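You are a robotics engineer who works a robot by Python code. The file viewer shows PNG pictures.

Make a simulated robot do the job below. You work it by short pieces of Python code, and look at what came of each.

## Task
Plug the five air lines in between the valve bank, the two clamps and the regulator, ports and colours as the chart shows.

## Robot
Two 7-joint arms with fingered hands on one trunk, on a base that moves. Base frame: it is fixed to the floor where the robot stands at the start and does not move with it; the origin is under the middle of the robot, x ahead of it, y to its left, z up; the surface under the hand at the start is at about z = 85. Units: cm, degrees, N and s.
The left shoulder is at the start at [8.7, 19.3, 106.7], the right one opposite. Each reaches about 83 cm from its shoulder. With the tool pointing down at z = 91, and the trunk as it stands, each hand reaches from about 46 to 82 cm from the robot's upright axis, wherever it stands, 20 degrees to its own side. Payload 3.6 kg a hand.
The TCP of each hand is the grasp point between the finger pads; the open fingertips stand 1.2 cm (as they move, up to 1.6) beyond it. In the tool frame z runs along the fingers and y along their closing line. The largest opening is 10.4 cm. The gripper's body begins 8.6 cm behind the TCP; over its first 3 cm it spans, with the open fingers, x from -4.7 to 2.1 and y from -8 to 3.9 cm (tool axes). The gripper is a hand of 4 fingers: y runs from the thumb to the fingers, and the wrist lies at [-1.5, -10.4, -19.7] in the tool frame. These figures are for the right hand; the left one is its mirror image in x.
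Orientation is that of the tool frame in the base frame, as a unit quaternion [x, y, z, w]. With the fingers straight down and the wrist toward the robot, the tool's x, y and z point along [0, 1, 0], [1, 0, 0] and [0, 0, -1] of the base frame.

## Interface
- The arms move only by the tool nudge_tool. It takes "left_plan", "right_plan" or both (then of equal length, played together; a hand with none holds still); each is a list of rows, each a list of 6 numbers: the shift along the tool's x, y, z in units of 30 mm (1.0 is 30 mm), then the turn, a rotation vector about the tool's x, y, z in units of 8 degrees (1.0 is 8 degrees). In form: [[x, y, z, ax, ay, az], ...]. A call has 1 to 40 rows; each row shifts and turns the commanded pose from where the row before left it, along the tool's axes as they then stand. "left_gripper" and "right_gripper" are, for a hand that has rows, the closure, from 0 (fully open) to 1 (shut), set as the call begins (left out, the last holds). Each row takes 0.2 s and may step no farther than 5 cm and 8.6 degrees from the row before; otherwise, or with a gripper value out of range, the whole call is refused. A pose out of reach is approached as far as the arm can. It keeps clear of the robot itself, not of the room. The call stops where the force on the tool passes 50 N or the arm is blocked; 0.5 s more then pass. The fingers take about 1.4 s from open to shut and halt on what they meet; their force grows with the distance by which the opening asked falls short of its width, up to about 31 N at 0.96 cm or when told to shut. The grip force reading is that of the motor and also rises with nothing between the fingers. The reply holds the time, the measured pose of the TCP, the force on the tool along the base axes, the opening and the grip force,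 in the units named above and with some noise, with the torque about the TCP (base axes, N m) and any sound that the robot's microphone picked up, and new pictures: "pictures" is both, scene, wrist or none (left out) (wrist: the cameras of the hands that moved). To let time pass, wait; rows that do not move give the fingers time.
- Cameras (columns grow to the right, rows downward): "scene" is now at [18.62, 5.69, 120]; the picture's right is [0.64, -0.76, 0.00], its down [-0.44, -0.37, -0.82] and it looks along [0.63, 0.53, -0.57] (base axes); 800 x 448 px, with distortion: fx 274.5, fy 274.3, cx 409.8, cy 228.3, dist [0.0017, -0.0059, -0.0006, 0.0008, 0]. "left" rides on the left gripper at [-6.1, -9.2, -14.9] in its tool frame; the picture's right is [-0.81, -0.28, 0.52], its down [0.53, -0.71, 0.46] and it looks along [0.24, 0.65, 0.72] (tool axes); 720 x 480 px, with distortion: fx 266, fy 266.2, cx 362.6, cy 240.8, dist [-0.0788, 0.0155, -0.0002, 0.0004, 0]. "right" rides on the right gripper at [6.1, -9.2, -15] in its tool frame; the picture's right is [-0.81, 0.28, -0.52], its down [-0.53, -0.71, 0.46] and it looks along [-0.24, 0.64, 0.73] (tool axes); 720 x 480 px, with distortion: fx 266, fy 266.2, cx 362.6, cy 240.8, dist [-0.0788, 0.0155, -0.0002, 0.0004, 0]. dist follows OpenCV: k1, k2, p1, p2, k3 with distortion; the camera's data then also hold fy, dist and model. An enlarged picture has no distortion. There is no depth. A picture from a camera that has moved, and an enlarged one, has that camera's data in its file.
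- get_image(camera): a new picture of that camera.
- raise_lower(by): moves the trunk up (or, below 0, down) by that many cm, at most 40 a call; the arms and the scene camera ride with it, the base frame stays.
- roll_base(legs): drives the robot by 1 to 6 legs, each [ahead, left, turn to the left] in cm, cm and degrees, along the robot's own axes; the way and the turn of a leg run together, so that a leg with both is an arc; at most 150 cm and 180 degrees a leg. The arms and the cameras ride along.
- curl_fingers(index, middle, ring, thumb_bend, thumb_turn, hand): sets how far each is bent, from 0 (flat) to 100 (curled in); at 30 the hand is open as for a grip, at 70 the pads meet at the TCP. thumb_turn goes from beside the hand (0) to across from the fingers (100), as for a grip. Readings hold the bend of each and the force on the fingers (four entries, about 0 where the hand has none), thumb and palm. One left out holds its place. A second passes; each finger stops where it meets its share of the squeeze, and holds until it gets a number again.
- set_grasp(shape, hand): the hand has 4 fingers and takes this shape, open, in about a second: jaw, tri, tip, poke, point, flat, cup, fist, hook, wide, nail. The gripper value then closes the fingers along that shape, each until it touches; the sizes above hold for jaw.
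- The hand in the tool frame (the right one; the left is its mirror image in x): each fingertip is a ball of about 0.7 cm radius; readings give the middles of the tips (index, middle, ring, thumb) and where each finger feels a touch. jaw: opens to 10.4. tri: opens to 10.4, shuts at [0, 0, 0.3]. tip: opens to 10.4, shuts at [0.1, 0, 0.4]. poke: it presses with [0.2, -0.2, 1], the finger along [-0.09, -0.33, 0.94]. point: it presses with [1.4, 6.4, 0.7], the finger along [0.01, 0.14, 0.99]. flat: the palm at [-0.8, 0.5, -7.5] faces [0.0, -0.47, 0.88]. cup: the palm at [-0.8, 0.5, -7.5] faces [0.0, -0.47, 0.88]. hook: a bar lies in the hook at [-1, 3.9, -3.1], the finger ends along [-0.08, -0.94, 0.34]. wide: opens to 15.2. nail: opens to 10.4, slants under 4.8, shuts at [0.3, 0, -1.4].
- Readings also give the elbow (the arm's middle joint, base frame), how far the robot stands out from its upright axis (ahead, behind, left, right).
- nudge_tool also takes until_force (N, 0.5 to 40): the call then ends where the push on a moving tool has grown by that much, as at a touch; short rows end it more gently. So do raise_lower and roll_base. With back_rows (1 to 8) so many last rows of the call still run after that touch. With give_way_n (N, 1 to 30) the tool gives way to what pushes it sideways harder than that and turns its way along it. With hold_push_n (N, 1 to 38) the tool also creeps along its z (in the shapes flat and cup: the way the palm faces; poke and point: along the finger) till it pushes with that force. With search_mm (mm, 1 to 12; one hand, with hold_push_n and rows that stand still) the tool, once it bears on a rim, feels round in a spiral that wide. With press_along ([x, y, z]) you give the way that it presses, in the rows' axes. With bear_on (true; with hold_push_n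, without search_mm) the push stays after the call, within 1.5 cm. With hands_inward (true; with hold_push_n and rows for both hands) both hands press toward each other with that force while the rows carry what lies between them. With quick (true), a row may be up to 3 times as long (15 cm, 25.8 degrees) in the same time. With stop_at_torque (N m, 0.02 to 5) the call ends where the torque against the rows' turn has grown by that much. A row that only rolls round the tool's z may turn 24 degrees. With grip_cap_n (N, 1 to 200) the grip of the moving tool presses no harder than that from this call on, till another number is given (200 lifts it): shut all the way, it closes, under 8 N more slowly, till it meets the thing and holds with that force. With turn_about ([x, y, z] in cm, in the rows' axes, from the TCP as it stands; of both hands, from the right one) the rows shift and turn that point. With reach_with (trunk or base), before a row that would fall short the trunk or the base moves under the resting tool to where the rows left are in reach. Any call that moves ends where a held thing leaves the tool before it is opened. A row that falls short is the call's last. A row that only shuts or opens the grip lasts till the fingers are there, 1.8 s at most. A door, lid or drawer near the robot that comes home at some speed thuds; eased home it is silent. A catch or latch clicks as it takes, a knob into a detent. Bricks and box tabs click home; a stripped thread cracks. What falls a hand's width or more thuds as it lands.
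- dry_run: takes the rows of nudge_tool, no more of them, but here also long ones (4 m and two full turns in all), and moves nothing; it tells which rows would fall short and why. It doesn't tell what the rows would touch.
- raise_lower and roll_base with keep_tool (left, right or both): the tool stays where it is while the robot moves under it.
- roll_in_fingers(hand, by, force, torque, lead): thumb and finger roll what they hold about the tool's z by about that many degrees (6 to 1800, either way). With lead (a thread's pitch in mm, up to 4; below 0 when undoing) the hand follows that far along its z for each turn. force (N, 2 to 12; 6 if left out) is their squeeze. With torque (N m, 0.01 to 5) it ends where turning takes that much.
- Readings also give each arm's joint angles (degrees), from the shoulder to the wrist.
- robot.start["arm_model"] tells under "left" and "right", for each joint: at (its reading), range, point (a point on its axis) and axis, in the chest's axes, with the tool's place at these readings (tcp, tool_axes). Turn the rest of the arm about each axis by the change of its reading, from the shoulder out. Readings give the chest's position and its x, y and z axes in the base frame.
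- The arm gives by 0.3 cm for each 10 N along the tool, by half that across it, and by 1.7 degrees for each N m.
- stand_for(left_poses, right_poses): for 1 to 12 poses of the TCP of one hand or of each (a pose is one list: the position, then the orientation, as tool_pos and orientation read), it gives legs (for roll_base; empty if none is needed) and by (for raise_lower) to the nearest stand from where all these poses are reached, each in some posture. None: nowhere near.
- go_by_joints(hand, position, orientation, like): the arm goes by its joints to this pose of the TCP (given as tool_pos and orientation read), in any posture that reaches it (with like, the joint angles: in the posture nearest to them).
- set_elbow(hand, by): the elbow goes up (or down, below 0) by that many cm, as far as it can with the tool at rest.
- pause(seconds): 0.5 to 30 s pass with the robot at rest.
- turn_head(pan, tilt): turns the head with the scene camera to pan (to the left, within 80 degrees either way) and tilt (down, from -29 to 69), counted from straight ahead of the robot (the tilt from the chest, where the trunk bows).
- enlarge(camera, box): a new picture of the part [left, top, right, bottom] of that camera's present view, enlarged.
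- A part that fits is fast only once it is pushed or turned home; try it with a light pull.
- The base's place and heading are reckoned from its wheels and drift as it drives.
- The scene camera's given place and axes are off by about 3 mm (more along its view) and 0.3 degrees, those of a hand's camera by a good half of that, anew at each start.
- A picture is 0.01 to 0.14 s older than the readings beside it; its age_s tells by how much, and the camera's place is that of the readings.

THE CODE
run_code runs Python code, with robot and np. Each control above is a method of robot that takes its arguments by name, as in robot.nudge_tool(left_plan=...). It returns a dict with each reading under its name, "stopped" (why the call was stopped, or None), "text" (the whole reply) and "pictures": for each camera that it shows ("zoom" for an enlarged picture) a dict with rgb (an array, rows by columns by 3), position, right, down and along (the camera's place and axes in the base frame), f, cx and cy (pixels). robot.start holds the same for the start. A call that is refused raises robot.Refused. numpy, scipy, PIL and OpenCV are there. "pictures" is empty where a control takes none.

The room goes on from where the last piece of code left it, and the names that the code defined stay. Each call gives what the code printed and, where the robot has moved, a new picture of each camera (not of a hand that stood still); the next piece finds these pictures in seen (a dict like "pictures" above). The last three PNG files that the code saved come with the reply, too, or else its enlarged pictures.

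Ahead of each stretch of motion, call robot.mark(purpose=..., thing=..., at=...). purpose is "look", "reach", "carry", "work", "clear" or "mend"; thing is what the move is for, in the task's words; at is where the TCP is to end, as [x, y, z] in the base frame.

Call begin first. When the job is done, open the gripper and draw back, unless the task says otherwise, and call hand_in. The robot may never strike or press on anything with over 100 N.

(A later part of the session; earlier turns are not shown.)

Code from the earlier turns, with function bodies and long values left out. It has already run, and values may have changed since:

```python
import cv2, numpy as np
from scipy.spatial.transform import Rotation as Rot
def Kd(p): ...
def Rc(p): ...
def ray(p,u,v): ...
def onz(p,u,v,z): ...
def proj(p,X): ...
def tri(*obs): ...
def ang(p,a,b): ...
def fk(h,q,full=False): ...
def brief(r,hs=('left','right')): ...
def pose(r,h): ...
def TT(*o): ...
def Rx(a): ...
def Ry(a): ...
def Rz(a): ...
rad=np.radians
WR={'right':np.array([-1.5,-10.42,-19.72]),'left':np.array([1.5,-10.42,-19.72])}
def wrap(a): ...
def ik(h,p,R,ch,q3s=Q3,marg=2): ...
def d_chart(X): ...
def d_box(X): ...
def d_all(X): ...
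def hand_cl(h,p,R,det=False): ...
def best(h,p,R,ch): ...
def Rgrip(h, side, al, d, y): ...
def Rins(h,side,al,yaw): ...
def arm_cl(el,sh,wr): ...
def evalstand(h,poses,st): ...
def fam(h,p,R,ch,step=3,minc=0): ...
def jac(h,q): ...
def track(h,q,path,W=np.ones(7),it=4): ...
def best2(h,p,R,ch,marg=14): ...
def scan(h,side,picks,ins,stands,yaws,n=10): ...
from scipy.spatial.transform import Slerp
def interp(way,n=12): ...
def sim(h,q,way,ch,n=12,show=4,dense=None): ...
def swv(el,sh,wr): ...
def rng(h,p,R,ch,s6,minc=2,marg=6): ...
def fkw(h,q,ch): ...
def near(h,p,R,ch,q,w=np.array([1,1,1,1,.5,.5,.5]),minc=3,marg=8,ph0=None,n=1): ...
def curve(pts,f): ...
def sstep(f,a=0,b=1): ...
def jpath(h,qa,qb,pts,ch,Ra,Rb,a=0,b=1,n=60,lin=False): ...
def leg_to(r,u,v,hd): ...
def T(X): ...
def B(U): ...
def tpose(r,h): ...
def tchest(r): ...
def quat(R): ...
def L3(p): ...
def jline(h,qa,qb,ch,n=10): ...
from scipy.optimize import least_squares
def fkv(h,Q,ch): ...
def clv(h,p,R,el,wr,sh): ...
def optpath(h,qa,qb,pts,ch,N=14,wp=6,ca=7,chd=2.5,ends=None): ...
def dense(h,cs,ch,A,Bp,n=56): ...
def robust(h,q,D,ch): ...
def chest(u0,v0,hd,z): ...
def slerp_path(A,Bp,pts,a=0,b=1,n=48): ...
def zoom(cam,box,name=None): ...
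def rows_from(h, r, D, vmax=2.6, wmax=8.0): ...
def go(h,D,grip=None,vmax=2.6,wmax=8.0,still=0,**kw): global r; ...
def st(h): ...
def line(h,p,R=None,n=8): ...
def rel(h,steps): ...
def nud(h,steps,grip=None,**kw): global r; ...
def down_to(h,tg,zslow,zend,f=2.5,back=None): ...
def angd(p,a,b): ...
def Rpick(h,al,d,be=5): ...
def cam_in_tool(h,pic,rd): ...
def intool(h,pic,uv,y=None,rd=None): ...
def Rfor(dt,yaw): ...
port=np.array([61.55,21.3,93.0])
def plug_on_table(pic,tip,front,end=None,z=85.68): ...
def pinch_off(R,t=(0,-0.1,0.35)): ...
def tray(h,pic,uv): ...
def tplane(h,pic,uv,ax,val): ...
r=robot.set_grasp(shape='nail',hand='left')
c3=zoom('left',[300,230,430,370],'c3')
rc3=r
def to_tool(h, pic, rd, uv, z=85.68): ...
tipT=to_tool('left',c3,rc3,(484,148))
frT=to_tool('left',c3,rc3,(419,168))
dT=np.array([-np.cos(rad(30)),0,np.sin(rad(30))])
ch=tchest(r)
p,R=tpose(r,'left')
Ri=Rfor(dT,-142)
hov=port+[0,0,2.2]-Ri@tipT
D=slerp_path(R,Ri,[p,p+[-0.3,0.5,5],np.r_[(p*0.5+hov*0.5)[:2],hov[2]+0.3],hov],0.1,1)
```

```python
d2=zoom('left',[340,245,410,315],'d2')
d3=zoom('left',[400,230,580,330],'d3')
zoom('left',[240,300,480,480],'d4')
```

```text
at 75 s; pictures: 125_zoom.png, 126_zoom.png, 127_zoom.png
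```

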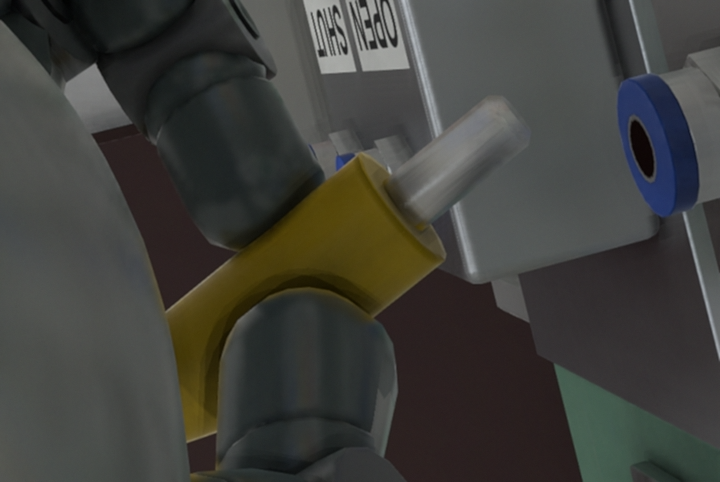

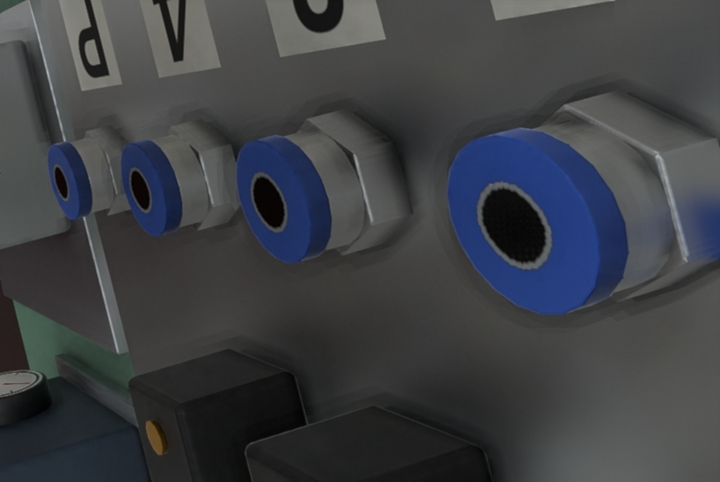

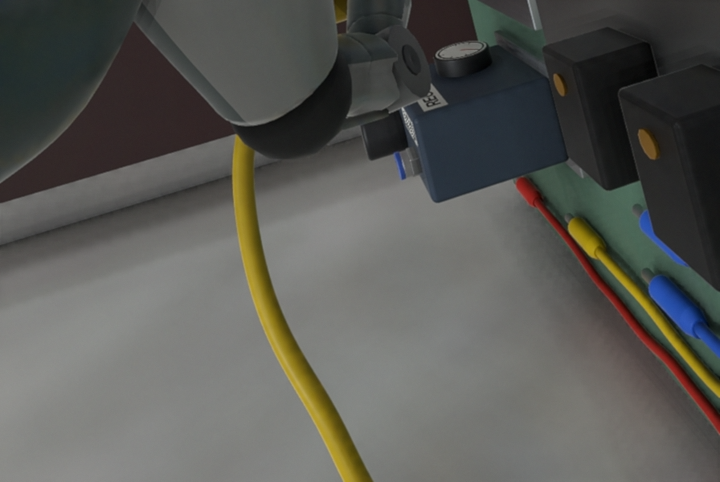

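```python
def wray(h,pic,uv,rd=None):
    p,R=tpose(rd or r,h);o,w=tray(h,pic,uv);return p+R@o,R@w
def dvec(a): 
    return np.array([-np.cos(a[0])*np.cos(a[1]),np.sin(a[1]),np.sin(a[0])*np.cos(a[1])])
RS_,RT_,LT_=0.65,0.3,1.4
def fitplug(h,pic,sl,stem,tip,rim=(),root=None,pinch=None,wp=0.3,dims=None,x0=None,free=False,rear=()):
    sx=1 if h=='left' else -1
    def unpack(x):
        d=dvec(x[3:5])*[sx,1,1];return x[:3],d
    def res(x):
        C,d=unpack(x);Rs,Rt,Lt=(x[5:8] if free else (RS_,RT_,LT_));o_=[]
        for pts,Rr in((sl,Rs),(stem,Rt)):
            for uv in pts:
                o,w=tray(h,pic,uv);n=np.cross(w,d);n/=np.linalg.norm(n);o_.append(abs((C-o)@n)-Rr)
        for uv in rim:
            o,w=tray(h,pic,uv);a=np.cross(d,[0,1,0.]);a/=np.linalg.norm(a);b=np.cross(d,a);t=np.linspace(0,2*np.pi,720)
            X=C+(Rs-0.02)*(np.outer(np.cos(t),a)+np.outer(np.sin(t),b))-o;o_.append(np.linalg.norm(X-np.outer(X@w,w),axis=1).min())
        for uv,X in((tip,C+Lt*d),(root,C)):
            if uv is not None:
                o,w=tray(h,pic,uv);e=(X-o)-w*((X-o)@w);o_+=list(e*0.6)
        if pinch is not None:
            e=np.array(pinch)-C;e=e-d*(e@d);o_+=list(e*wp)
        if dims is not None: o_+=list(dims(C,d))
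        return np.array(o_)
    x=np.r_[-1.6*sx,-0.2,-0.5,rad(25),0] if x0 is None else np.array(x0)
    if free: x=np.r_[x,RS_,RT_,LT_]
    s=least_squares(res,x,diff_step=None,x_scale=0.1);C,d=unpack(s.x)
    print('front',C,'dir',d,'alpha %.1f yaw %.1f'%tuple(np.degrees(s.x[3:5])),'rms %.3f'%np.sqrt(np.mean(s.fun**2)),s.x[5:] if free else '')
    return C,d
p3,R3=pose(rc3,'left')
fitplug('left',c3,[(295,171),(400,138),(305,238),(424,202)],[(420,152),(470,136),(426,181),(480,164)],(483,149),[(408,141),(418,165),(427,195)],free=True,dims=lambda C,d:[((p3+R3@C)[2]-85.67),3*(R3@d)[2]])
sl=[(170,308),(240,250),(325,180),(355,156),(190,440),(375,315),(440,266)];stem=[(395,175),(480,102),(432,221),(525,148)]
rim=[(362,153),(385,213),(415,247),(445,255),(385,167),(435,228)]
for wp in(0,0.3): C,d=fitplug('left',d2,sl,stem,(512,117),rim,root=(408,200),pinch=(-0.3,-0.33,-1.1),wp=wp)
def fitrow(h,obs,rd=None):
    idx={'P':-1,'4':0,'3':1,'2':2,'1':3}
    def res(x):
        o_=[]
        for k,pic,uv in obs:
            o,w=wray(h,pic,uv,rd);X=x[:3]+idx[k]*4.175*np.array([x[3],1,x[4]]);o_+=list((X-o)-w*((X-o)@w))
        return np.r_[o_,x[3]*3,x[4]*3]
    s=least_squares(res,[61.5,21.2,93,0,0]);print('port4',s.x[:3],'slope',s.x[3:]*57.3,'rms %.3f'%np.sqrt(np.mean(s.fun**2)));return s.x
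xr=fitrow('left',[('P',d3,(62,182)),('4',d3,(140,190)),('3',d3,(268,201)),('2',d3,(515,225))])
p,R=tpose(r,'left');print('plug dir',R@d,'tip',p+R@(C+LT_*d))
```

```text
front [-1.55 -0.13 -0.64] dir [-0.87  0.04  0.49] alpha 29.6 yaw 2.2 rms 0.012 [0.64 0.28 1.44]
front [-1.57  0.45 -0.24] dir [-0.88  0.34  0.33] alpha 20.9 yaw 20.2 rms 0.037 
front [-1.66  0.26 -0.54] dir [-0.88  0.35  0.33] alpha 20.9 yaw 20.2 rms 0.038 
port4 [61.59 21.86 92.8 ] slope [0.96 0.48] rms 0.016
plug dir [-0.37 -0.1  -0.92] tip [60.64 20.88 95.07]
at 75 s; pictures: none, as the robot has not moved
```

```python
port=xr[:3].copy()
C,d=fitplug('left',d2,sl,stem,(512,117),rim,root=(408,200),pinch=(-0.3,-0.33,-1.1),wp=0.3)
tipT=C+LT_*d
for yw in(-145,-155,-165,-175):
    Ri=Rfor(d,yw);seat=port-Ri@C;print(yw,'wrist',seat+Ri@WR['left'],np.round(hand_cl('left',seat,Ri,True),1),rng('left',seat,Ri,ch,1))
Ri=Rfor(d,-165);hov=port+[0,0,1.0]-Ri@tipT
def about(h,ptool,target,R2,n=16,via=None):
    p,R=tpose(r,h);a=p+R@ptool;sl_=Slerp([0,1],Rot.from_matrix([R,R2]));out=[]
    f=np.linspace(0,1,n+1);P=curve([a]+([via] if via is not None else [])+[np.array(target)+1e-4],f)
    for fi,x in zip(f,P):
        Rr=sl_(fi).as_matrix();out.append((x-Rr@ptool,Rr))
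    return out
D=about('left',tipT,port+[0,0,1.0],Ri);robust('left',np.array(r['left_joint angles']),D,ch)
```

```text
front [-1.66  0.26 -0.54] dir [-0.88  0.35  0.33] alpha 20.9 yaw 20.2 rms 0.038 
-145 wrist [ 57.4   39.43 105.68] [4.6 4.8 5.8 4.1 5.9 4.7 3.7 3.1 2.7 1.2 0.9 0.8 3.8 4.1 2.  2.3] (np.float64(46.2404124216376), array([  -7.28,  106.12,  -96.  ,  117.33,   78.74,   92.47, -111.5 ,   63.68,   24.66,  129.78]))
-155 wrist [ 60.51  39.89 105.68] [4.6 4.8 5.5 6.9 5.5 4.2 3.4 2.9 2.6 1.  0.9 0.8 3.8 4.  2.  2.2] (np.float64(54.09589000216353), array([  -6.46,  106.65,  -96.  ,  111.52,   70.53,   90.9 , -110.19,   63.64,   24.6 ,  130.06]))
-165 wrist [ 63.66  39.8  105.68] [4.  5.7 4.6 7.8 4.9 4.  2.9 2.8 2.6 1.  0.8 0.8 3.8 4.  2.  2.1] (np.float64(85.6854556386621), array([  -0.21,  107.27,  -99.  ,  105.83,   61.09,   88.1 , -107.92,   63.42,   25.21,  130.68]))
-175 wrist [ 66.74  39.17 105.68] [3.2 6.5 4.3 7.6 4.6 3.5 2.5 2.6 2.2 1.  0.7 0.8 3.8 3.9 2.  2. ] (np.float64(94.05111240121335), array([  -1.19,  107.46,  -96.  ,  100.35,   52.99,   87.67, -106.49,   63.47,   24.94,  130.68]))
  end [  15  113 -110  108   56   85 -104] [ 62.  27. 134.] min arm 5.7 hand 2.7 maxerr [0. 0.]
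  end [  15  113 -110  108   56   85 -104] [ 62.  27. 134.] min arm 5.7 hand 2.7 maxerr [0. 0.]
  end [  14  113 -110  108   56   85 -104] [ 62.  27. 134.] min arm 5.7 hand 2.7 maxerr [0. 0.]
at 75 s; pictures: none, as the robot has not moved
```

```python
Ri=Rfor(d,-160);D=about('left',tipT,port+[0,0,1.0],Ri)
go('left',D,vmax=1.0,wmax=4.5);print(r.get('left_touch'))
e1=zoom('left',[345,240,435,310],'e1');e2=zoom('left',[390,200,600,340],'e2')
```

```text
t 76.8 stop None | p [61.72 20.84 96.54] F [ 0.3  1.  -0.9] open 0.42 ff 3.9 [6.8, 0.0, 0.1, 0.0, 7.6, 0.0]
   idx [-0.4   0.8  -1.37] thb [-0.39 -1.43 -1.47] q [  15  113 -112  111   60   85 -105] elb [ 62.  27. 134.]
[[-0.49, 0.2, -1.01], None, None, [-0.25, -0.89, -0.98]]
at 77 s; pictures: scene, left, 129_zoom.png, 130_zoom.png
```

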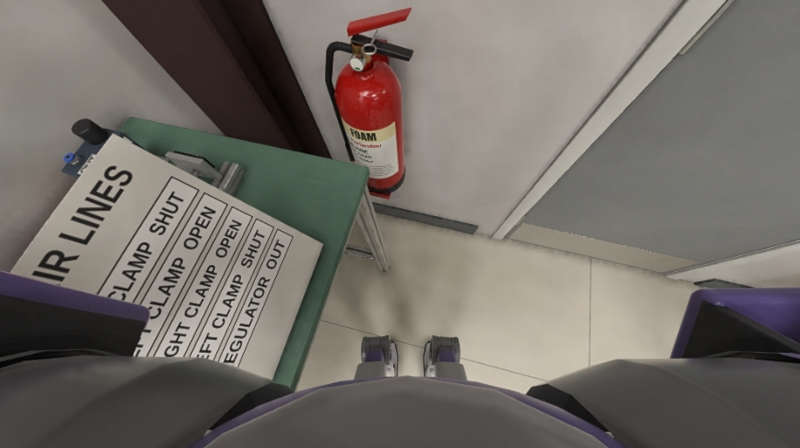

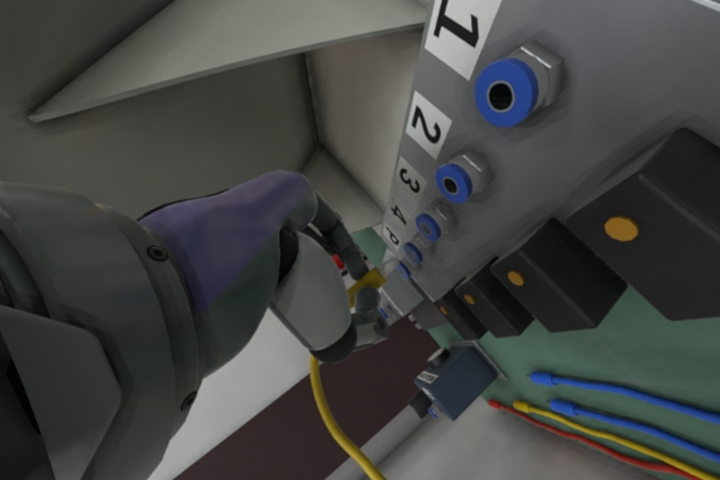

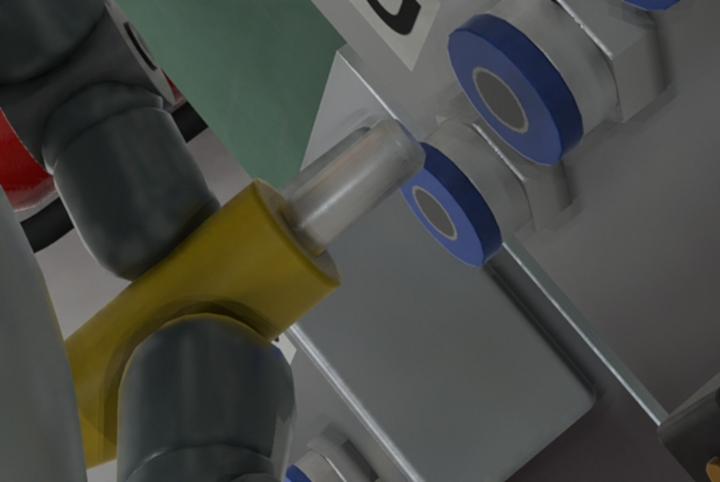

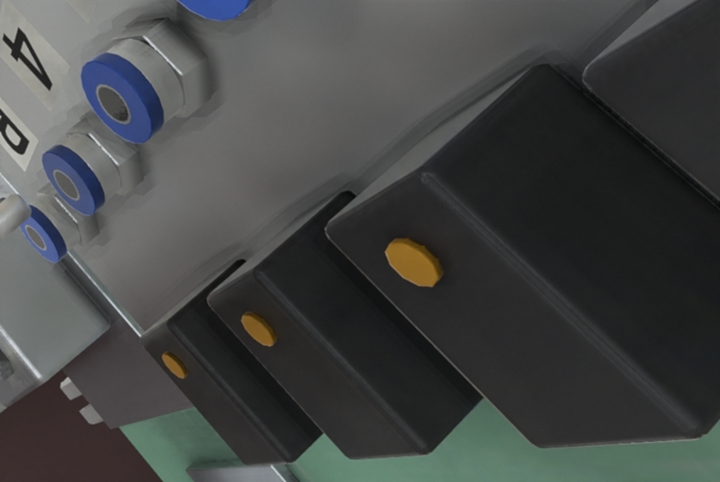

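```python
C,d=fitplug('left',e1,[(66,338),(130,280),(218,207),(253,180),(88,468),(278,337),(338,287)],[(290,198),(380,123),(322,250),(420,170)],(407,139),[(257,179),(283,235),(312,268),(340,279),(283,195)],root=(303,225),pinch=(-0.36,-0.33,-1.1),wp=0.3)
m=seen['left'];K,dd_=Kd(m)
def und(pic,uv):
    K,d_=Kd(pic);x=cv2.undistortPointsIter(np.array([[uv]],float),K,d_,None,None,(3,50,1e-9))[0,0];return (x[0]*pic['f']+pic['cx'],x[1]*pic['f']+pic['cy'])
xr=fitrow('left',[('P',e1,(434,212)),('4',e1,(500,99)),('3',e2,(113,104)),('2',m,und(m,(451,184))),('1',m,und(m,(499,95)))])
print('tri',TT((d3,140,190),(e1,500,99)),TT((d3,268,201),(e2,113,104)),TT((d3,515,225),(m,451,184)))
p,R=tpose(r,'left');tipT=C+LT_*d;print('plug dir',R@d,'tip',p+R@tipT)
o,w=wray('left',e1,(500,99));print('view',w,[o+w*(z_-o[2])/w[2] for z_ in(92.6,92.8,93)])
def angw(pic,a,b): return np.arccos(tray('left',pic,a)[1]@tray('left',pic,b)[1])
print('collet dia/dist',angw(e1,(456,30),(556,163)),angw(d3,(475,142),(565,313)),np.linalg.norm(onz(d3,515,225,92.8)-d3['position']),np.linalg.norm(xr[:3]-o))
```

```text
front [-1.72  0.29 -0.62] dir [-0.89  0.34  0.3 ] alpha 18.4 yaw 19.8 rms 0.037 
port4 [61.65 21.79 92.57] slope [ 0.73 -0.04] rms 0.017
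tri (array([61.59, 21.46, 92.58]), [0.01, 0.01]) (array([61.63, 25.67, 92.56]), [0.01, 0.01]) (array([61.68, 30.05, 92.59]), [0.05, 0.05])
plug dir [-0.01  0.04 -1.  ] tip [61.49 22.09 93.74]
view [-0.15 -0.92 -0.36] [array([61.66, 21.85, 92.6 ]), array([61.74, 22.35, 92.8 ]), array([61.82, 22.86, 93.  ])]
collet dia/dist 0.08908540850396159 0.14997872891398614 10.849704250258398 18.676350266073868
at 77 s; pictures: none, as the robot has not moved
```

```python
RS_,RT_,LT_=0.64,0.28,1.44
robot.mark(purpose='work',thing='yellow air line into valve bank port 4',at=L3([61.8,20.4,94.0]))
nud('left',[[0.14,-0.4,-0.4],[0,0,-0.3]]+[[0,0,-0.12]]*12,until_force=2.0);print(r.get('left_touch'))
e3=zoom('left',[345,240,435,310],'e3')
```

```text
t 79.3 stop stopped in row 9 (left hand): the force on the tool changed by as much as was asked; the commanded pose now lies on the row's line, as far along as the tool got | p [61.83 20.41 95.18] F [-0.1 -0.3  1.4] open 0.38 ff 5.0 [7.1, 0.0, 0.1, 0.0, 7.4, 0.0]
   idx [-0.3   0.69 -1.2 ] thb [-0.33 -1.34 -1.5 ] q [  16  111 -111  110   61   84 -105] elb [ 62.  27. 133.]
[[-0.29, 0.34, -1.11], None, None, [-0.12, -0.84, -0.98]]
at 79 s; pictures: scene, left, 133_zoom.png
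```

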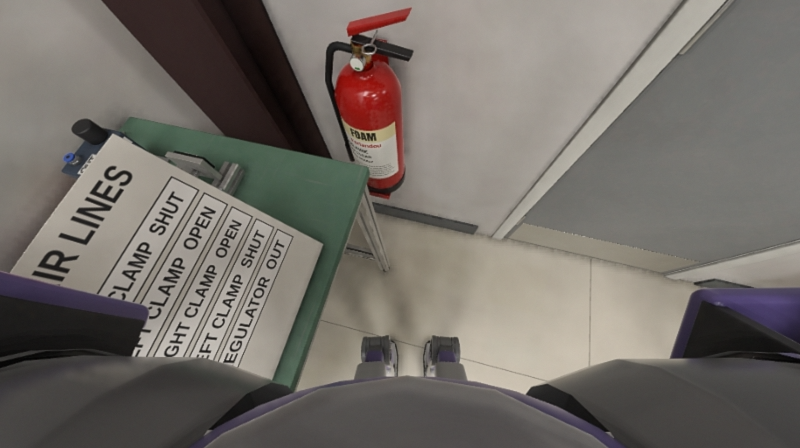

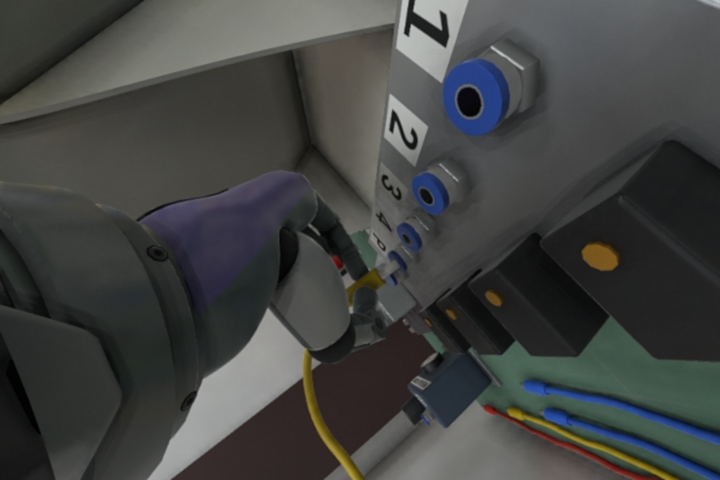

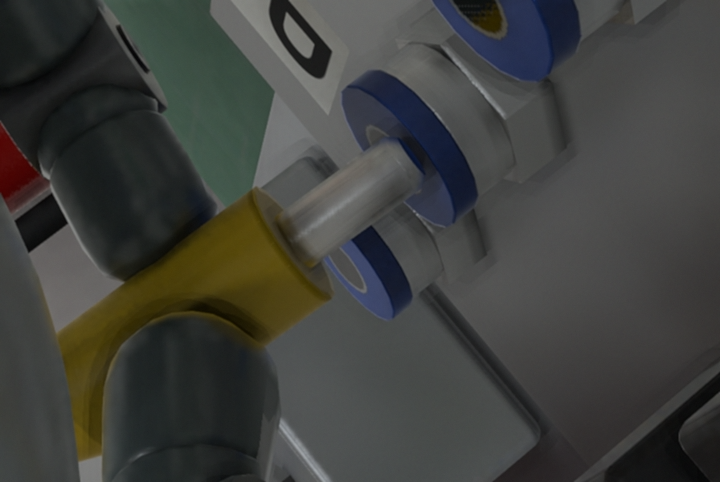

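```python
def wz(h,pic,uv,z):
    o,w=wray(h,pic,uv);return o+w*(z-o[2])/w[2]
e=wz('left',e3,(394,157),92.58)-wz('left',e3,(410,157),92.58);print(e)
nud('left',[[0,0,0.15],e*[1,1,0],[0,0,-0.1]]+[[0,0,-0.12]]*14,until_force=3.0);print(r.get('left_touch'),r['text'][-150:])
e4=zoom('left',[345,240,435,310],'e4')
```

```text
[-0.16 -0.38  0.  ]
t 81.4 stop stopped in row 8 (left hand): the force on the tool changed by as much as was asked; the commanded pose now lies on the row's line, as far along as the tool got | p [61.79 19.97 94.98] F [ 0.  -0.4  1.1] open 0.34 ff 5.9 [7.7, 0.0, 0.1, 0.0, 7.5, 0.0]
   idx [-0.3   0.69 -1.2 ] thb [-0.33 -1.34 -1.5 ] q [  16  111 -110  110   61   83 -105] elb [ 62.  27. 133.]
[[-0.2, 0.44, -0.89], None, None, [-0.01, -0.93, -0.74]]  row 8 (left hand): the force on the tool changed by as much as was asked; the commanded pose now lies on the row's line, as far along as the tool got
at 81 s; pictures: scene, left, 136_zoom.png
```

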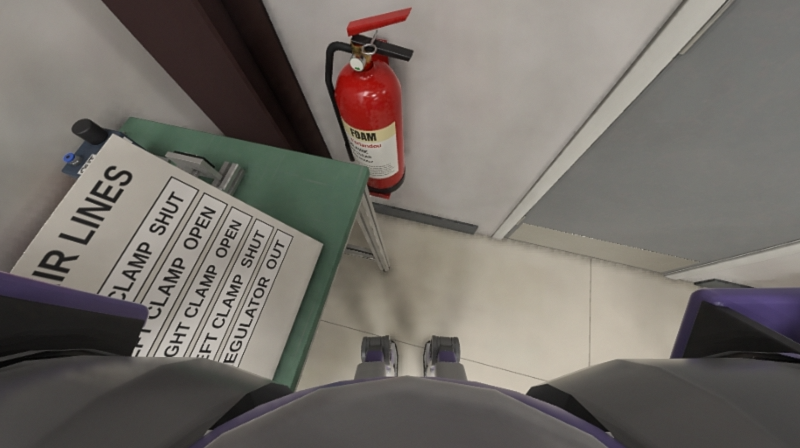

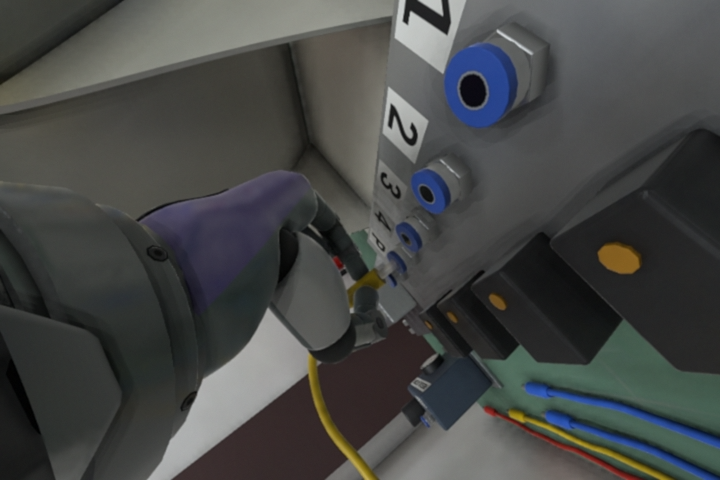

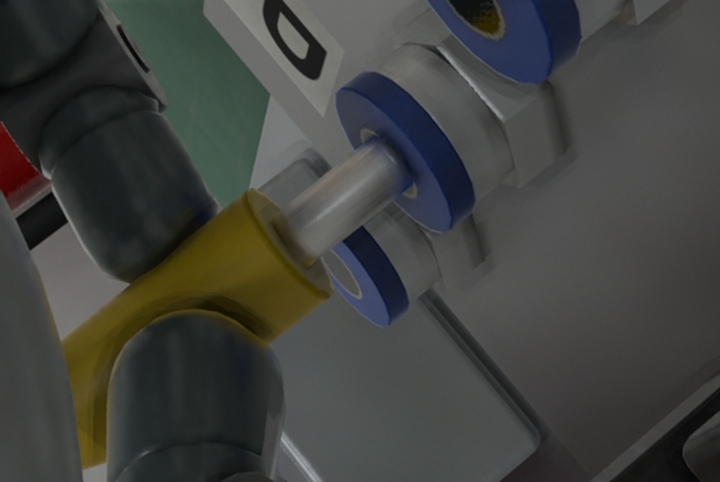

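```python
nud('left',[[0,0,-0.12]]*14,until_force=6.0);print(r.get('left_touch'),r['text'][-250:])
e5=zoom('left',[345,240,435,310],'e5')
```

```text
t 83.3 stop stopped in row 7 (left hand): the force on the tool changed by as much as was asked; the commanded pose now lies on the row's line, as far along as the tool got | p [61.75 20.09 94.61] F [-1.5 -1.6  0.8] open 0.32 ff 9.2 [10.3, 0.1, 0.0, 0.0, 9.0, 0.0]
   idx [-0.68  0.82 -1.23] thb [-0.27 -1.26 -1.47] q [  16  110 -110  110   61   83 -106] elb [ 62.  27. 133.]
[[-0.45, 0.36, -0.78], None, None, [0.01, -0.92, -0.82]] .3484], [0.9311, 0.3647, 0.0002], [0.1269, -0.3244, 0.9374]]
head pan, tilt: [-0.1, 68.8]
stopped in row 7 (left hand): the force on the tool changed by as much as was asked; the commanded pose now lies on the row's line, as far along as the tool got
at 84 s; pictures: scene, left, 139_zoom.png
```

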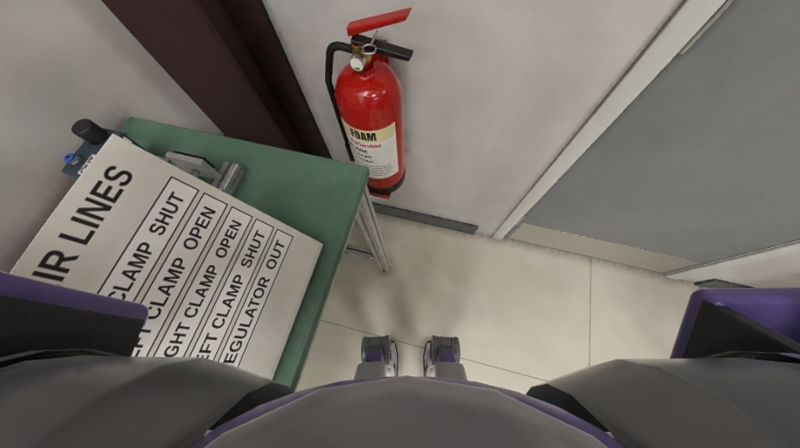

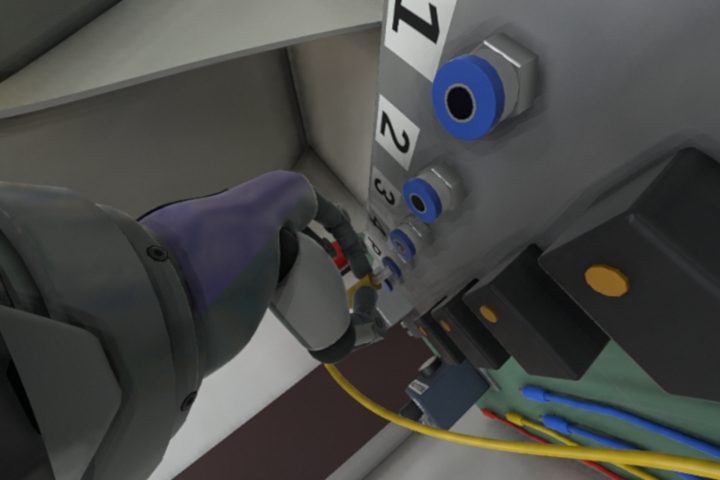

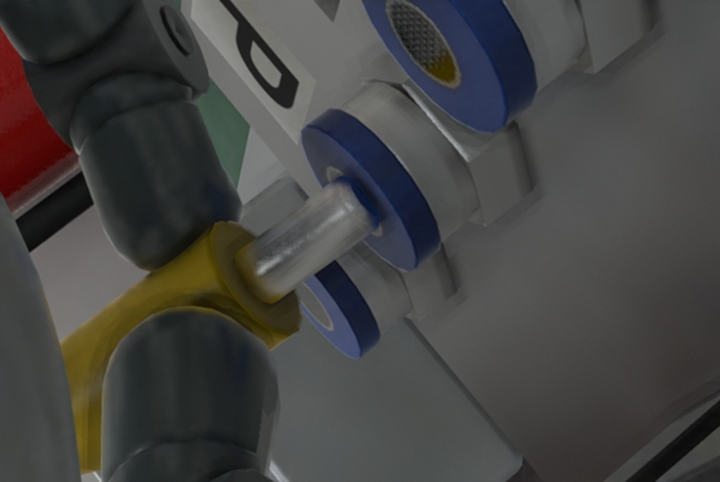

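```python
C5,d5=fitplug('left',e5,[(62,340),(100,308),(150,272),(210,226),(272,348),(294,334)],[(243,245),(335,181),(277,301),(375,230)],(362,203),[(216,222),(213,265),(240,310),(280,336),(299,320),(245,228)],root=(262,272),pinch=(-0.3,-0.2,-0.85),wp=0.3,x0=[-1.6,0,-0.8,0,0.3])
p,R=tpose(r,'left');print('dir',R@d5,'tip',p+R@(C5+LT_*d5),'hole',wz('left',e5,(355,200),92.58))
C4,d4_=fitplug('left',e4,[(64,340),(135,281),(215,211),(246,190),(85,468),(270,340),(329,297)],[(283,205),(360,146),(315,260),(400,198)],None,[(249,188),(272,243),(303,281),(331,290),(275,203)],root=(296,233),pinch=(-0.2,-0.2,-0.9),wp=0.3)
print(R@d4_)
zoom('left',[200,150,520,480],'e6')
```

```text
front [-1.3  -0.2  -1.06] dir [-0.97 -0.06 -0.22] alpha -13.0 yaw -3.4 rms 0.018 
dir [ 0.12  0.64 -0.76] tip [61.87 22.55 92.81] hole [61.63 21.31 92.58]
front [-1.54  0.38 -0.41] dir [-0.88  0.34  0.33] alpha 20.8 yaw 19.8 rms 0.041 
[ 0.    0.01 -1.  ]
at 84 s; pictures: 141_zoom.png
```

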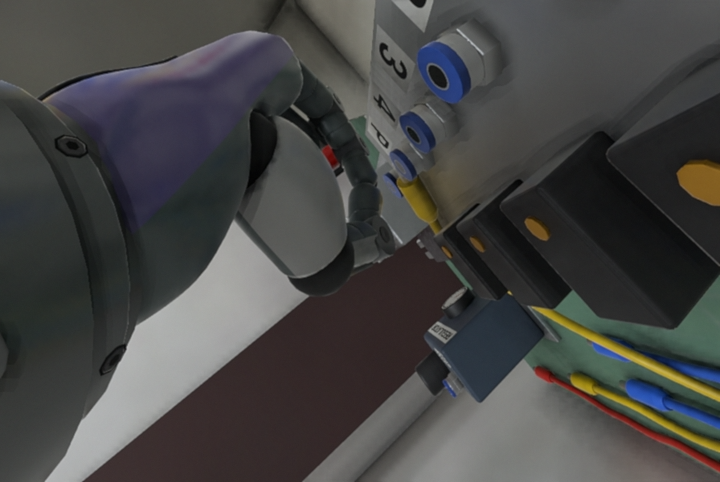

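```python
for x0 in([-1.6,0,-0.8,0,0.3],[-1.6,0,-0.5,0.5,0],[-1.4,0,-1,-0.2,0]):
    fitplug('left',e1,[(66,338),(130,280),(218,207),(253,180),(88,468),(278,337),(338,287)],[(290,198),(380,123),(322,250),(420,170)],(407,139),[(257,179),(283,235),(312,268),(340,279),(283,195)],root=(303,225),pinch=(-0.36,-0.33,-1.1),wp=0.05,x0=x0)
# which way does the view run, and what do the single cues say
o,w=tray('left',e1,(303,225));print('view',w,'angle of fitted dir to the view',np.degrees(np.arccos(w@d)), 'f',e1['f'])
print('sleeve width/dist',angw(e1,(253,180),(338,287)),'stem len',angw(e1,(303,225),(407,139)))
f1=zoom('left',[370,235,470,335],'f1')
```

```text
front [-1.68  0.39 -0.48] dir [-0.89  0.34  0.3 ] alpha 18.6 yaw 19.9 rms 0.035 
front [-1.68  0.39 -0.48] dir [-0.89  0.34  0.3 ] alpha 18.5 yaw 19.8 rms 0.035 
front [-1.73  0.29 -0.63] dir [-0.99  0.1  -0.06] alpha -3.2 yaw 5.9 rms 0.027 
view [0.24 0.54 0.81] angle of fitted dir to the view 78.19943656059931 f 1813.0
sleeve width/dist 0.07384521350796887 stem len 0.07366584902629096
at 84 s; pictures: 142_zoom.png
```

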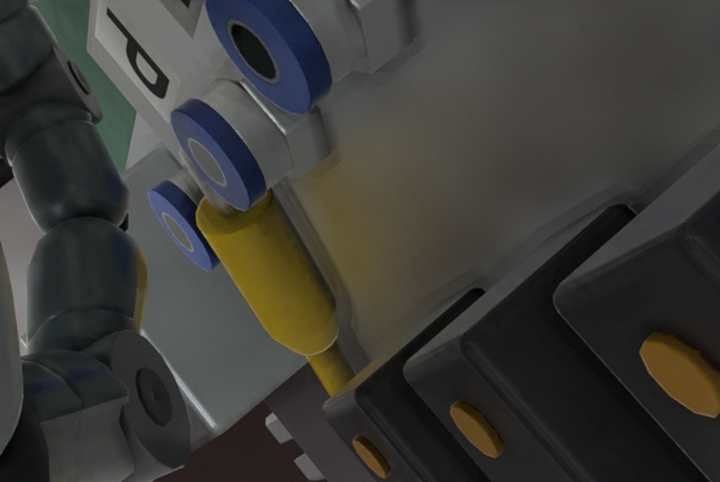

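```python
o1=wray('left',f1,(232,203));o2=wray('left',f1,(322,349))
print('front',wz('left',f1,(232,205),92.05),'end',wz('left',f1,(322,349),92.05))
Rh=Rgrip('left',1,15,[-1,0,0],[0,-1,0])
p,R=tpose(r,'left');tg=np.array([70.5,20,100.])
D=slerp_path(R,Rh,[p,p+[0.5,1,4],tg],0.25,1);robust('left',np.array(r['left_joint angles']),D,ch)
robot.mark(purpose='mend',thing='yellow air line (take it up from the bank)',at=L3(tg))
go('left',D,grip=0.75,vmax=1.8,wmax=7)
g1=zoom('left',[300,220,560,440],'g1')
```

```text
front [61.96 18.83 92.05] end [64.51 17.41 92.05]
  end [-18 128 -84  93  65  83  39] [ 61.  15. 138.] min arm 6.4 hand 1.6 maxerr [0. 0.]
  end [  5 127 -88  93  49  70  48] [ 60.  22. 140.] min arm 6.4 hand 1.6 maxerr [0. 0.]
  end [-44 131 -81  93  80 100  34] [ 62.  10. 132.] min arm 6.4 hand 1.6 maxerr [0. 0.]
t 89.1 stop None | p [70.32 20.02 99.82] F [-0.6 -0.6  0.1] open 2.51 ff 0.1 [0.1, 0.1, 0.1, 0.1, 0.1, 0.0]
   idx [-0.12  2.05 -1.43] thb [-0.22 -2.1  -1.5 ] q [-17 128 -84  94  64  82  39] elb [ 61.  16. 138.]
at 89 s; pictures: scene, left, 144_zoom.png
```

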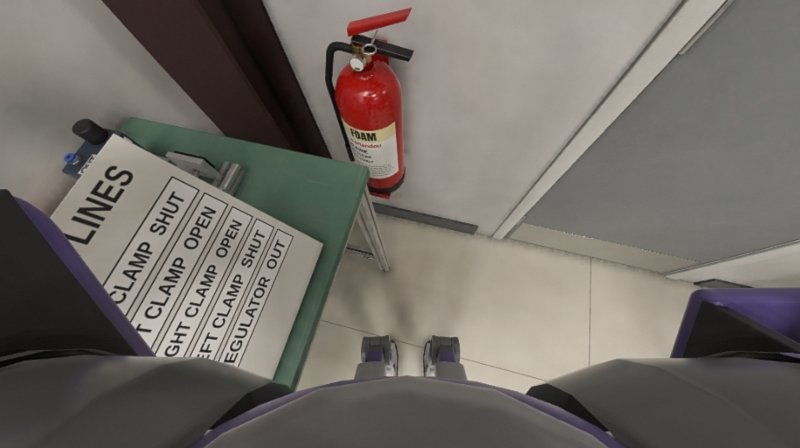

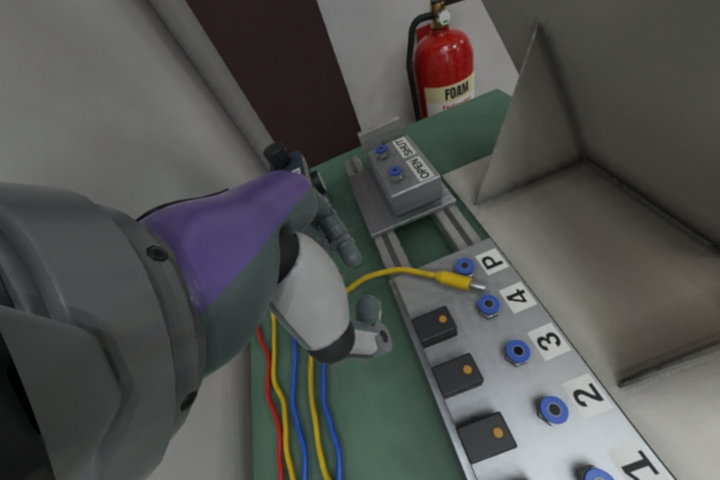

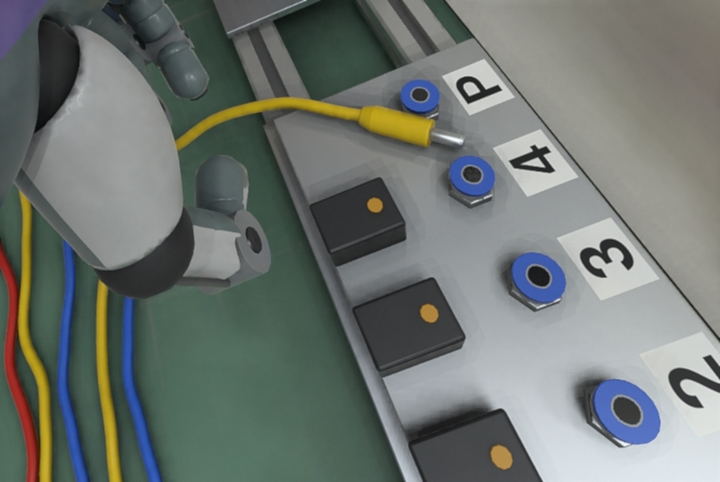

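```python
for k,uv,o2 in(('P',(419,94),(e1,434,212)),('4',(472,173),(e1,500,99)),('3',(538,276),(e2,113,104)),('2',(627,411),(d3,515,225))): print(k,TT((g1,*uv),o2))
print('plug front',TT((g1,430,133),(f1,232,205)),'end',TT((g1,362,116),(f1,322,349)))
print('sol4 dot',TT((g1,374,204),(f1,371,456)),'sol3',TT((g1,429,313),(f1,476,429)))
for uv in((330,110),(300,103),(270,104),(240,110),(210,122),(182,143)):
    print(uv,[wz('left',g1,uv,z_) for z_ in(91.7,90.5,89)])
print('bank corner',wz('left',g1,(275,120),91.4),wz('left',g1,(478,40),91.4))
g2=zoom('left',[335,245,445,305],'g2')
```

```text
P (array([61.5 , 17.34, 92.64]), [0.06, 0.06])
4 (array([61.53, 21.57, 92.63]), [0.08, 0.08])
3 (array([61.61, 25.83, 92.64]), [0.06, 0.06])
2 (array([61.63, 30.09, 92.71]), [0.04, 0.04])
plug front (array([61.96, 19.07, 92.13]), [0.09, 0.09]) end (array([64.35, 16.95, 91.98]), [0.22, 0.22])
sol4 dot (array([65.81, 21.54, 93.52]), [0.09, 0.09]) sol3 (array([65.85, 25.81, 93.54]), [0.09, 0.09])
(330, 110) [array([65.37, 15.7 , 91.7 ]), array([65.22, 15.02, 90.5 ]), array([65.05, 14.18, 89.  ])]
(300, 103) [array([66.55, 14.65, 91.7 ]), array([66.47, 13.93, 90.5 ]), array([66.37, 13.02, 89.  ])]
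(270, 104) [array([67.97, 14.01, 91.7 ]), array([67.96, 13.24, 90.5 ]), array([67.95, 12.29, 89.  ])]
(240, 110) [array([69.54, 13.62, 91.7 ]), array([69.61, 12.84, 90.5 ]), array([69.69, 11.87, 89.  ])]
(210, 122) [array([71.25, 13.58, 91.7 ]), array([71.4 , 12.79, 90.5 ]), array([71.6 , 11.81, 89.  ])]
(182, 143) [array([73.01, 14.09, 91.7 ]), array([73.25, 13.34, 90.5 ]), array([73.55, 12.39, 89.  ])]
bank corner [68.07 14.82 91.4 ] [57.16 15.14 91.4 ]
at 89 s; pictures: 146_zoom.png
```

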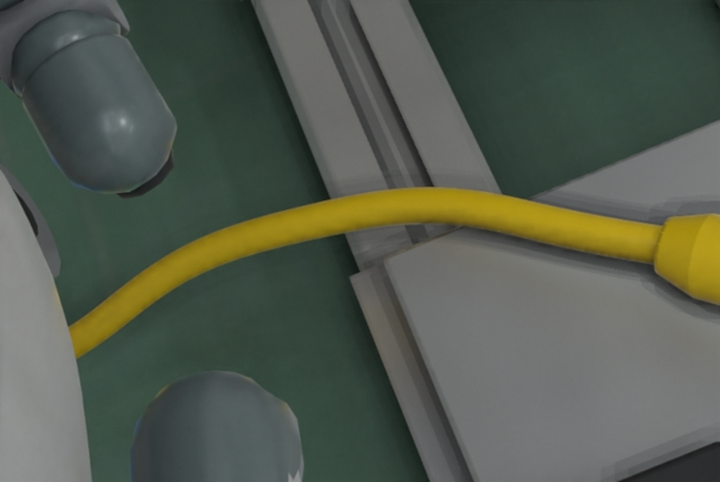

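```python
hp=np.array([65.85,15.27,91.7]);hd_=np.array([-0.75,0.66,0]);hd_/=np.linalg.norm(hd_)
Rh=Rgrip('left',1,6,hd_,np.cross([0,0,1.],hd_));print(Rh)
NP=np.array([-0.25,-0.06,-1.46])
tg=hp+[0,0,0.4]-Rh@NP
print(np.round(hand_cl('left',tg,Rh,True),1))
p,R=tpose(r,'left')
D=slerp_path(R,Rh,[p,tg+[0.5,0.5,5],tg+[0,0,1.8]],0,0.8);robust('left',np.array(r['left_joint angles']),D+interp([D[-1],(tg,Rh)],3),ch)
robot.mark(purpose='mend',thing='yellow air line (take it up from the bank)',at=L3(tg))
go('left',D,grip=0.82,grip_cap_n=5,vmax=1.6,wmax=7)
g3=zoom('left',[310,220,450,340],'g3')
```

```text
[[ 0.75 -0.66 -0.08]
 [-0.66 -0.75  0.07]
 [-0.1   0.   -0.99]]
[11.  14.  11.1 11.8  7.9  5.8  5.2  4.4  3.   0.2  2.4  0.3  3.3  2.1  2.2  1.3]
  end [-27 127 -59  96  49  65  12] [ 62.  13. 135.] min arm 11.4 hand 0.2 maxerr [0. 0.]
  end [-21 124 -59  96  44  62  15] [ 62.  15. 135.] min arm 11.7 hand 0.2 maxerr [0. 0.]
  end [-34 129 -58  96  55  70   8] [ 62.  11. 134.] min arm 11.0 hand 0.2 maxerr [0. 0.]
t 91.8 stop None | p [65.95 15.32 92.51] F [ 0.8 -0.2  0.6] open 1.91 ff 0.1 [0.1, 0.1, 0.1, 0.1, 0.0, 0.1]
   idx [-0.34  1.7  -1.43] thb [-0.29 -1.69 -1.54] q [-25 129 -61  97  49  67  12] elb [ 61.  13. 136.]
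at 92 s; pictures: scene, left, 148_zoom.png
```

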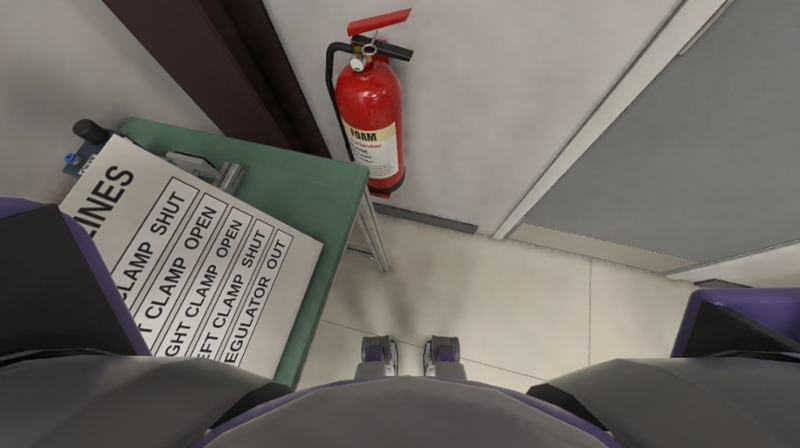

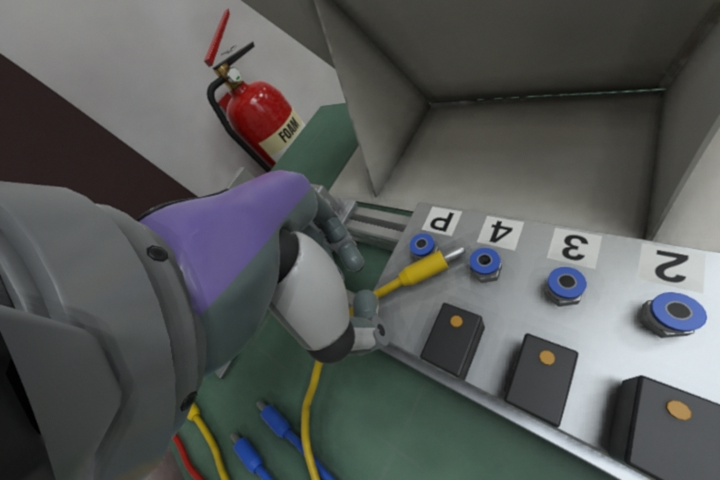

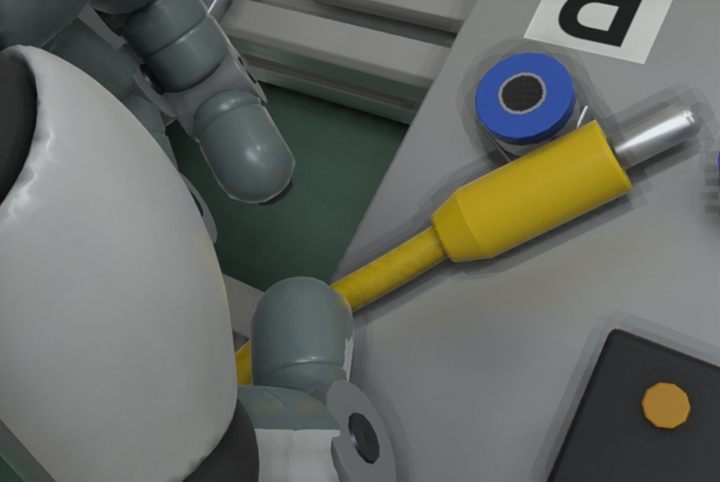

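```python
a_=wz('left',g3,(345,295),91.7);b_=wz('left',g3,(438,243),91.85);print(a_,b_)
p,R=tpose(r,'left');t=np.array(r['left_fingertips']);mid=p+R@((t[0]+t[3])/2);e=a_-mid;print(e)
dn=[float(a) for a in R.T@np.array([0,0,-1.])]
nud('left',[np.r_[e[:2],-0.8],[0,0,-0.6]]+[[0,0,0]]*5,hold_push_n=2,press_along=dn);print(r.get('left_touch'))
g4=zoom('left',[310,220,450,340],'g4')
```

```text
[65.6  15.64 91.7 ] [64.18 16.93 91.85]
[-0.22  0.22 -2.32]
t 93.5 stop None | p [65.82 15.51 90.66] F [-0.1 -0.3  0.7] open 1.91 ff 0.1 [0.0, 0.0, 0.0, 0.0, 0.0, 0.0]
   idx [-0.34  1.7  -1.43] thb [-0.29 -1.69 -1.54] q [-26 126 -59  96  48  65  12] elb [ 62.  14. 135.]
None
at 93 s; pictures: scene, left, 151_zoom.png
```

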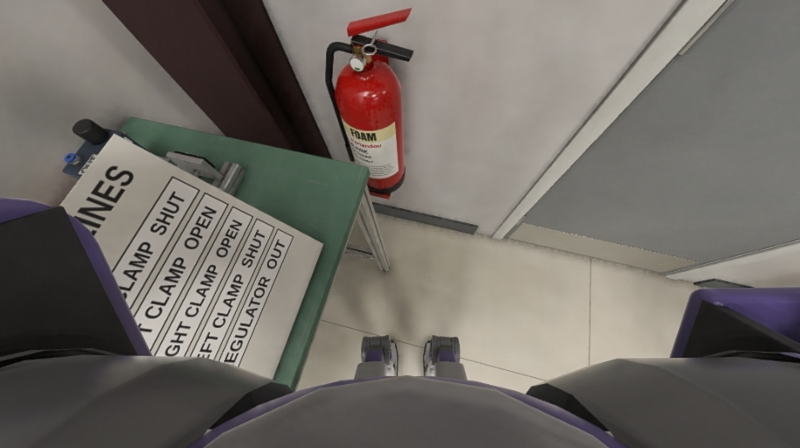

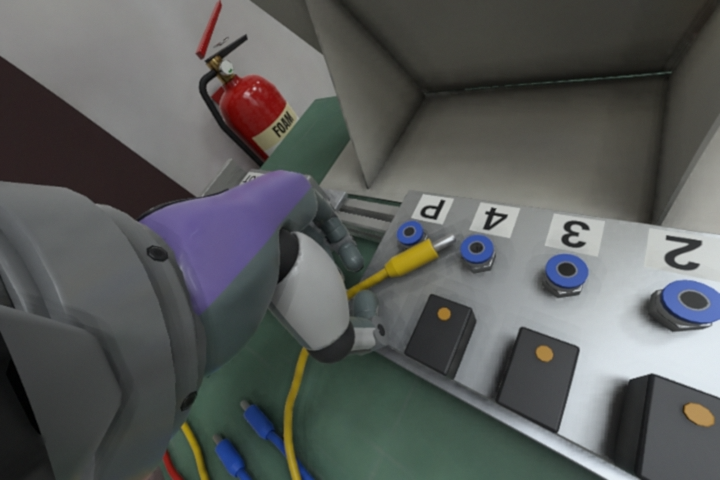

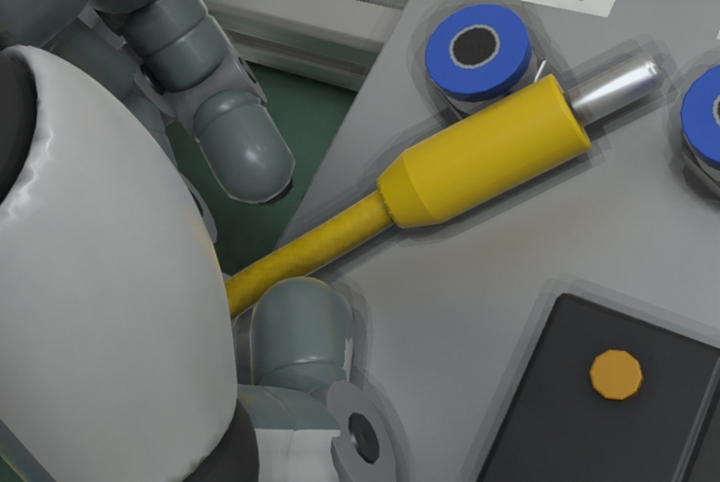

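```python
nud('left',[[0,0,0]]*4,hold_push_n=2,press_along=dn);print(r.get('left_touch'))
nud('left',[[0,0,0]]*5,grip=1.0,grip_cap_n=5,hold_push_n=2,press_along=dn);print(r.get('left_touch'))
g5=zoom('left',[310,220,450,340],'g5')
```

```text
t 94.4 stop None | p [65.83 15.52 90.62] F [0.2 0.3 2.3] open 1.92 ff 0.0 [0.1, 0.0, 0.0, 0.0, 2.9, 0.1]
   idx [-0.34  1.7  -1.43] thb [-0.25 -1.68 -1.58] q [-26 126 -59  96  48  65  12] elb [ 62.  13. 135.]
[None, None, None, [0.16, -1.76, -0.83]]
t 95.8 stop None | p [65.85 15.49 90.61] F [0.5 0.5 3.2] open 1.34 ff 0.1 [0.2, 0.1, 0.0, 0.0, 1.9, 0.1]
   idx [-0.32  1.54 -1.46] thb [-0.21 -0.96 -1.63] q [-26 126 -59  96  48  65  12] elb [ 62.  13. 135.]
[None, None, None, [0.19, -0.87, -0.81]]
at 96 s; pictures: scene, left, 155_zoom.png
```

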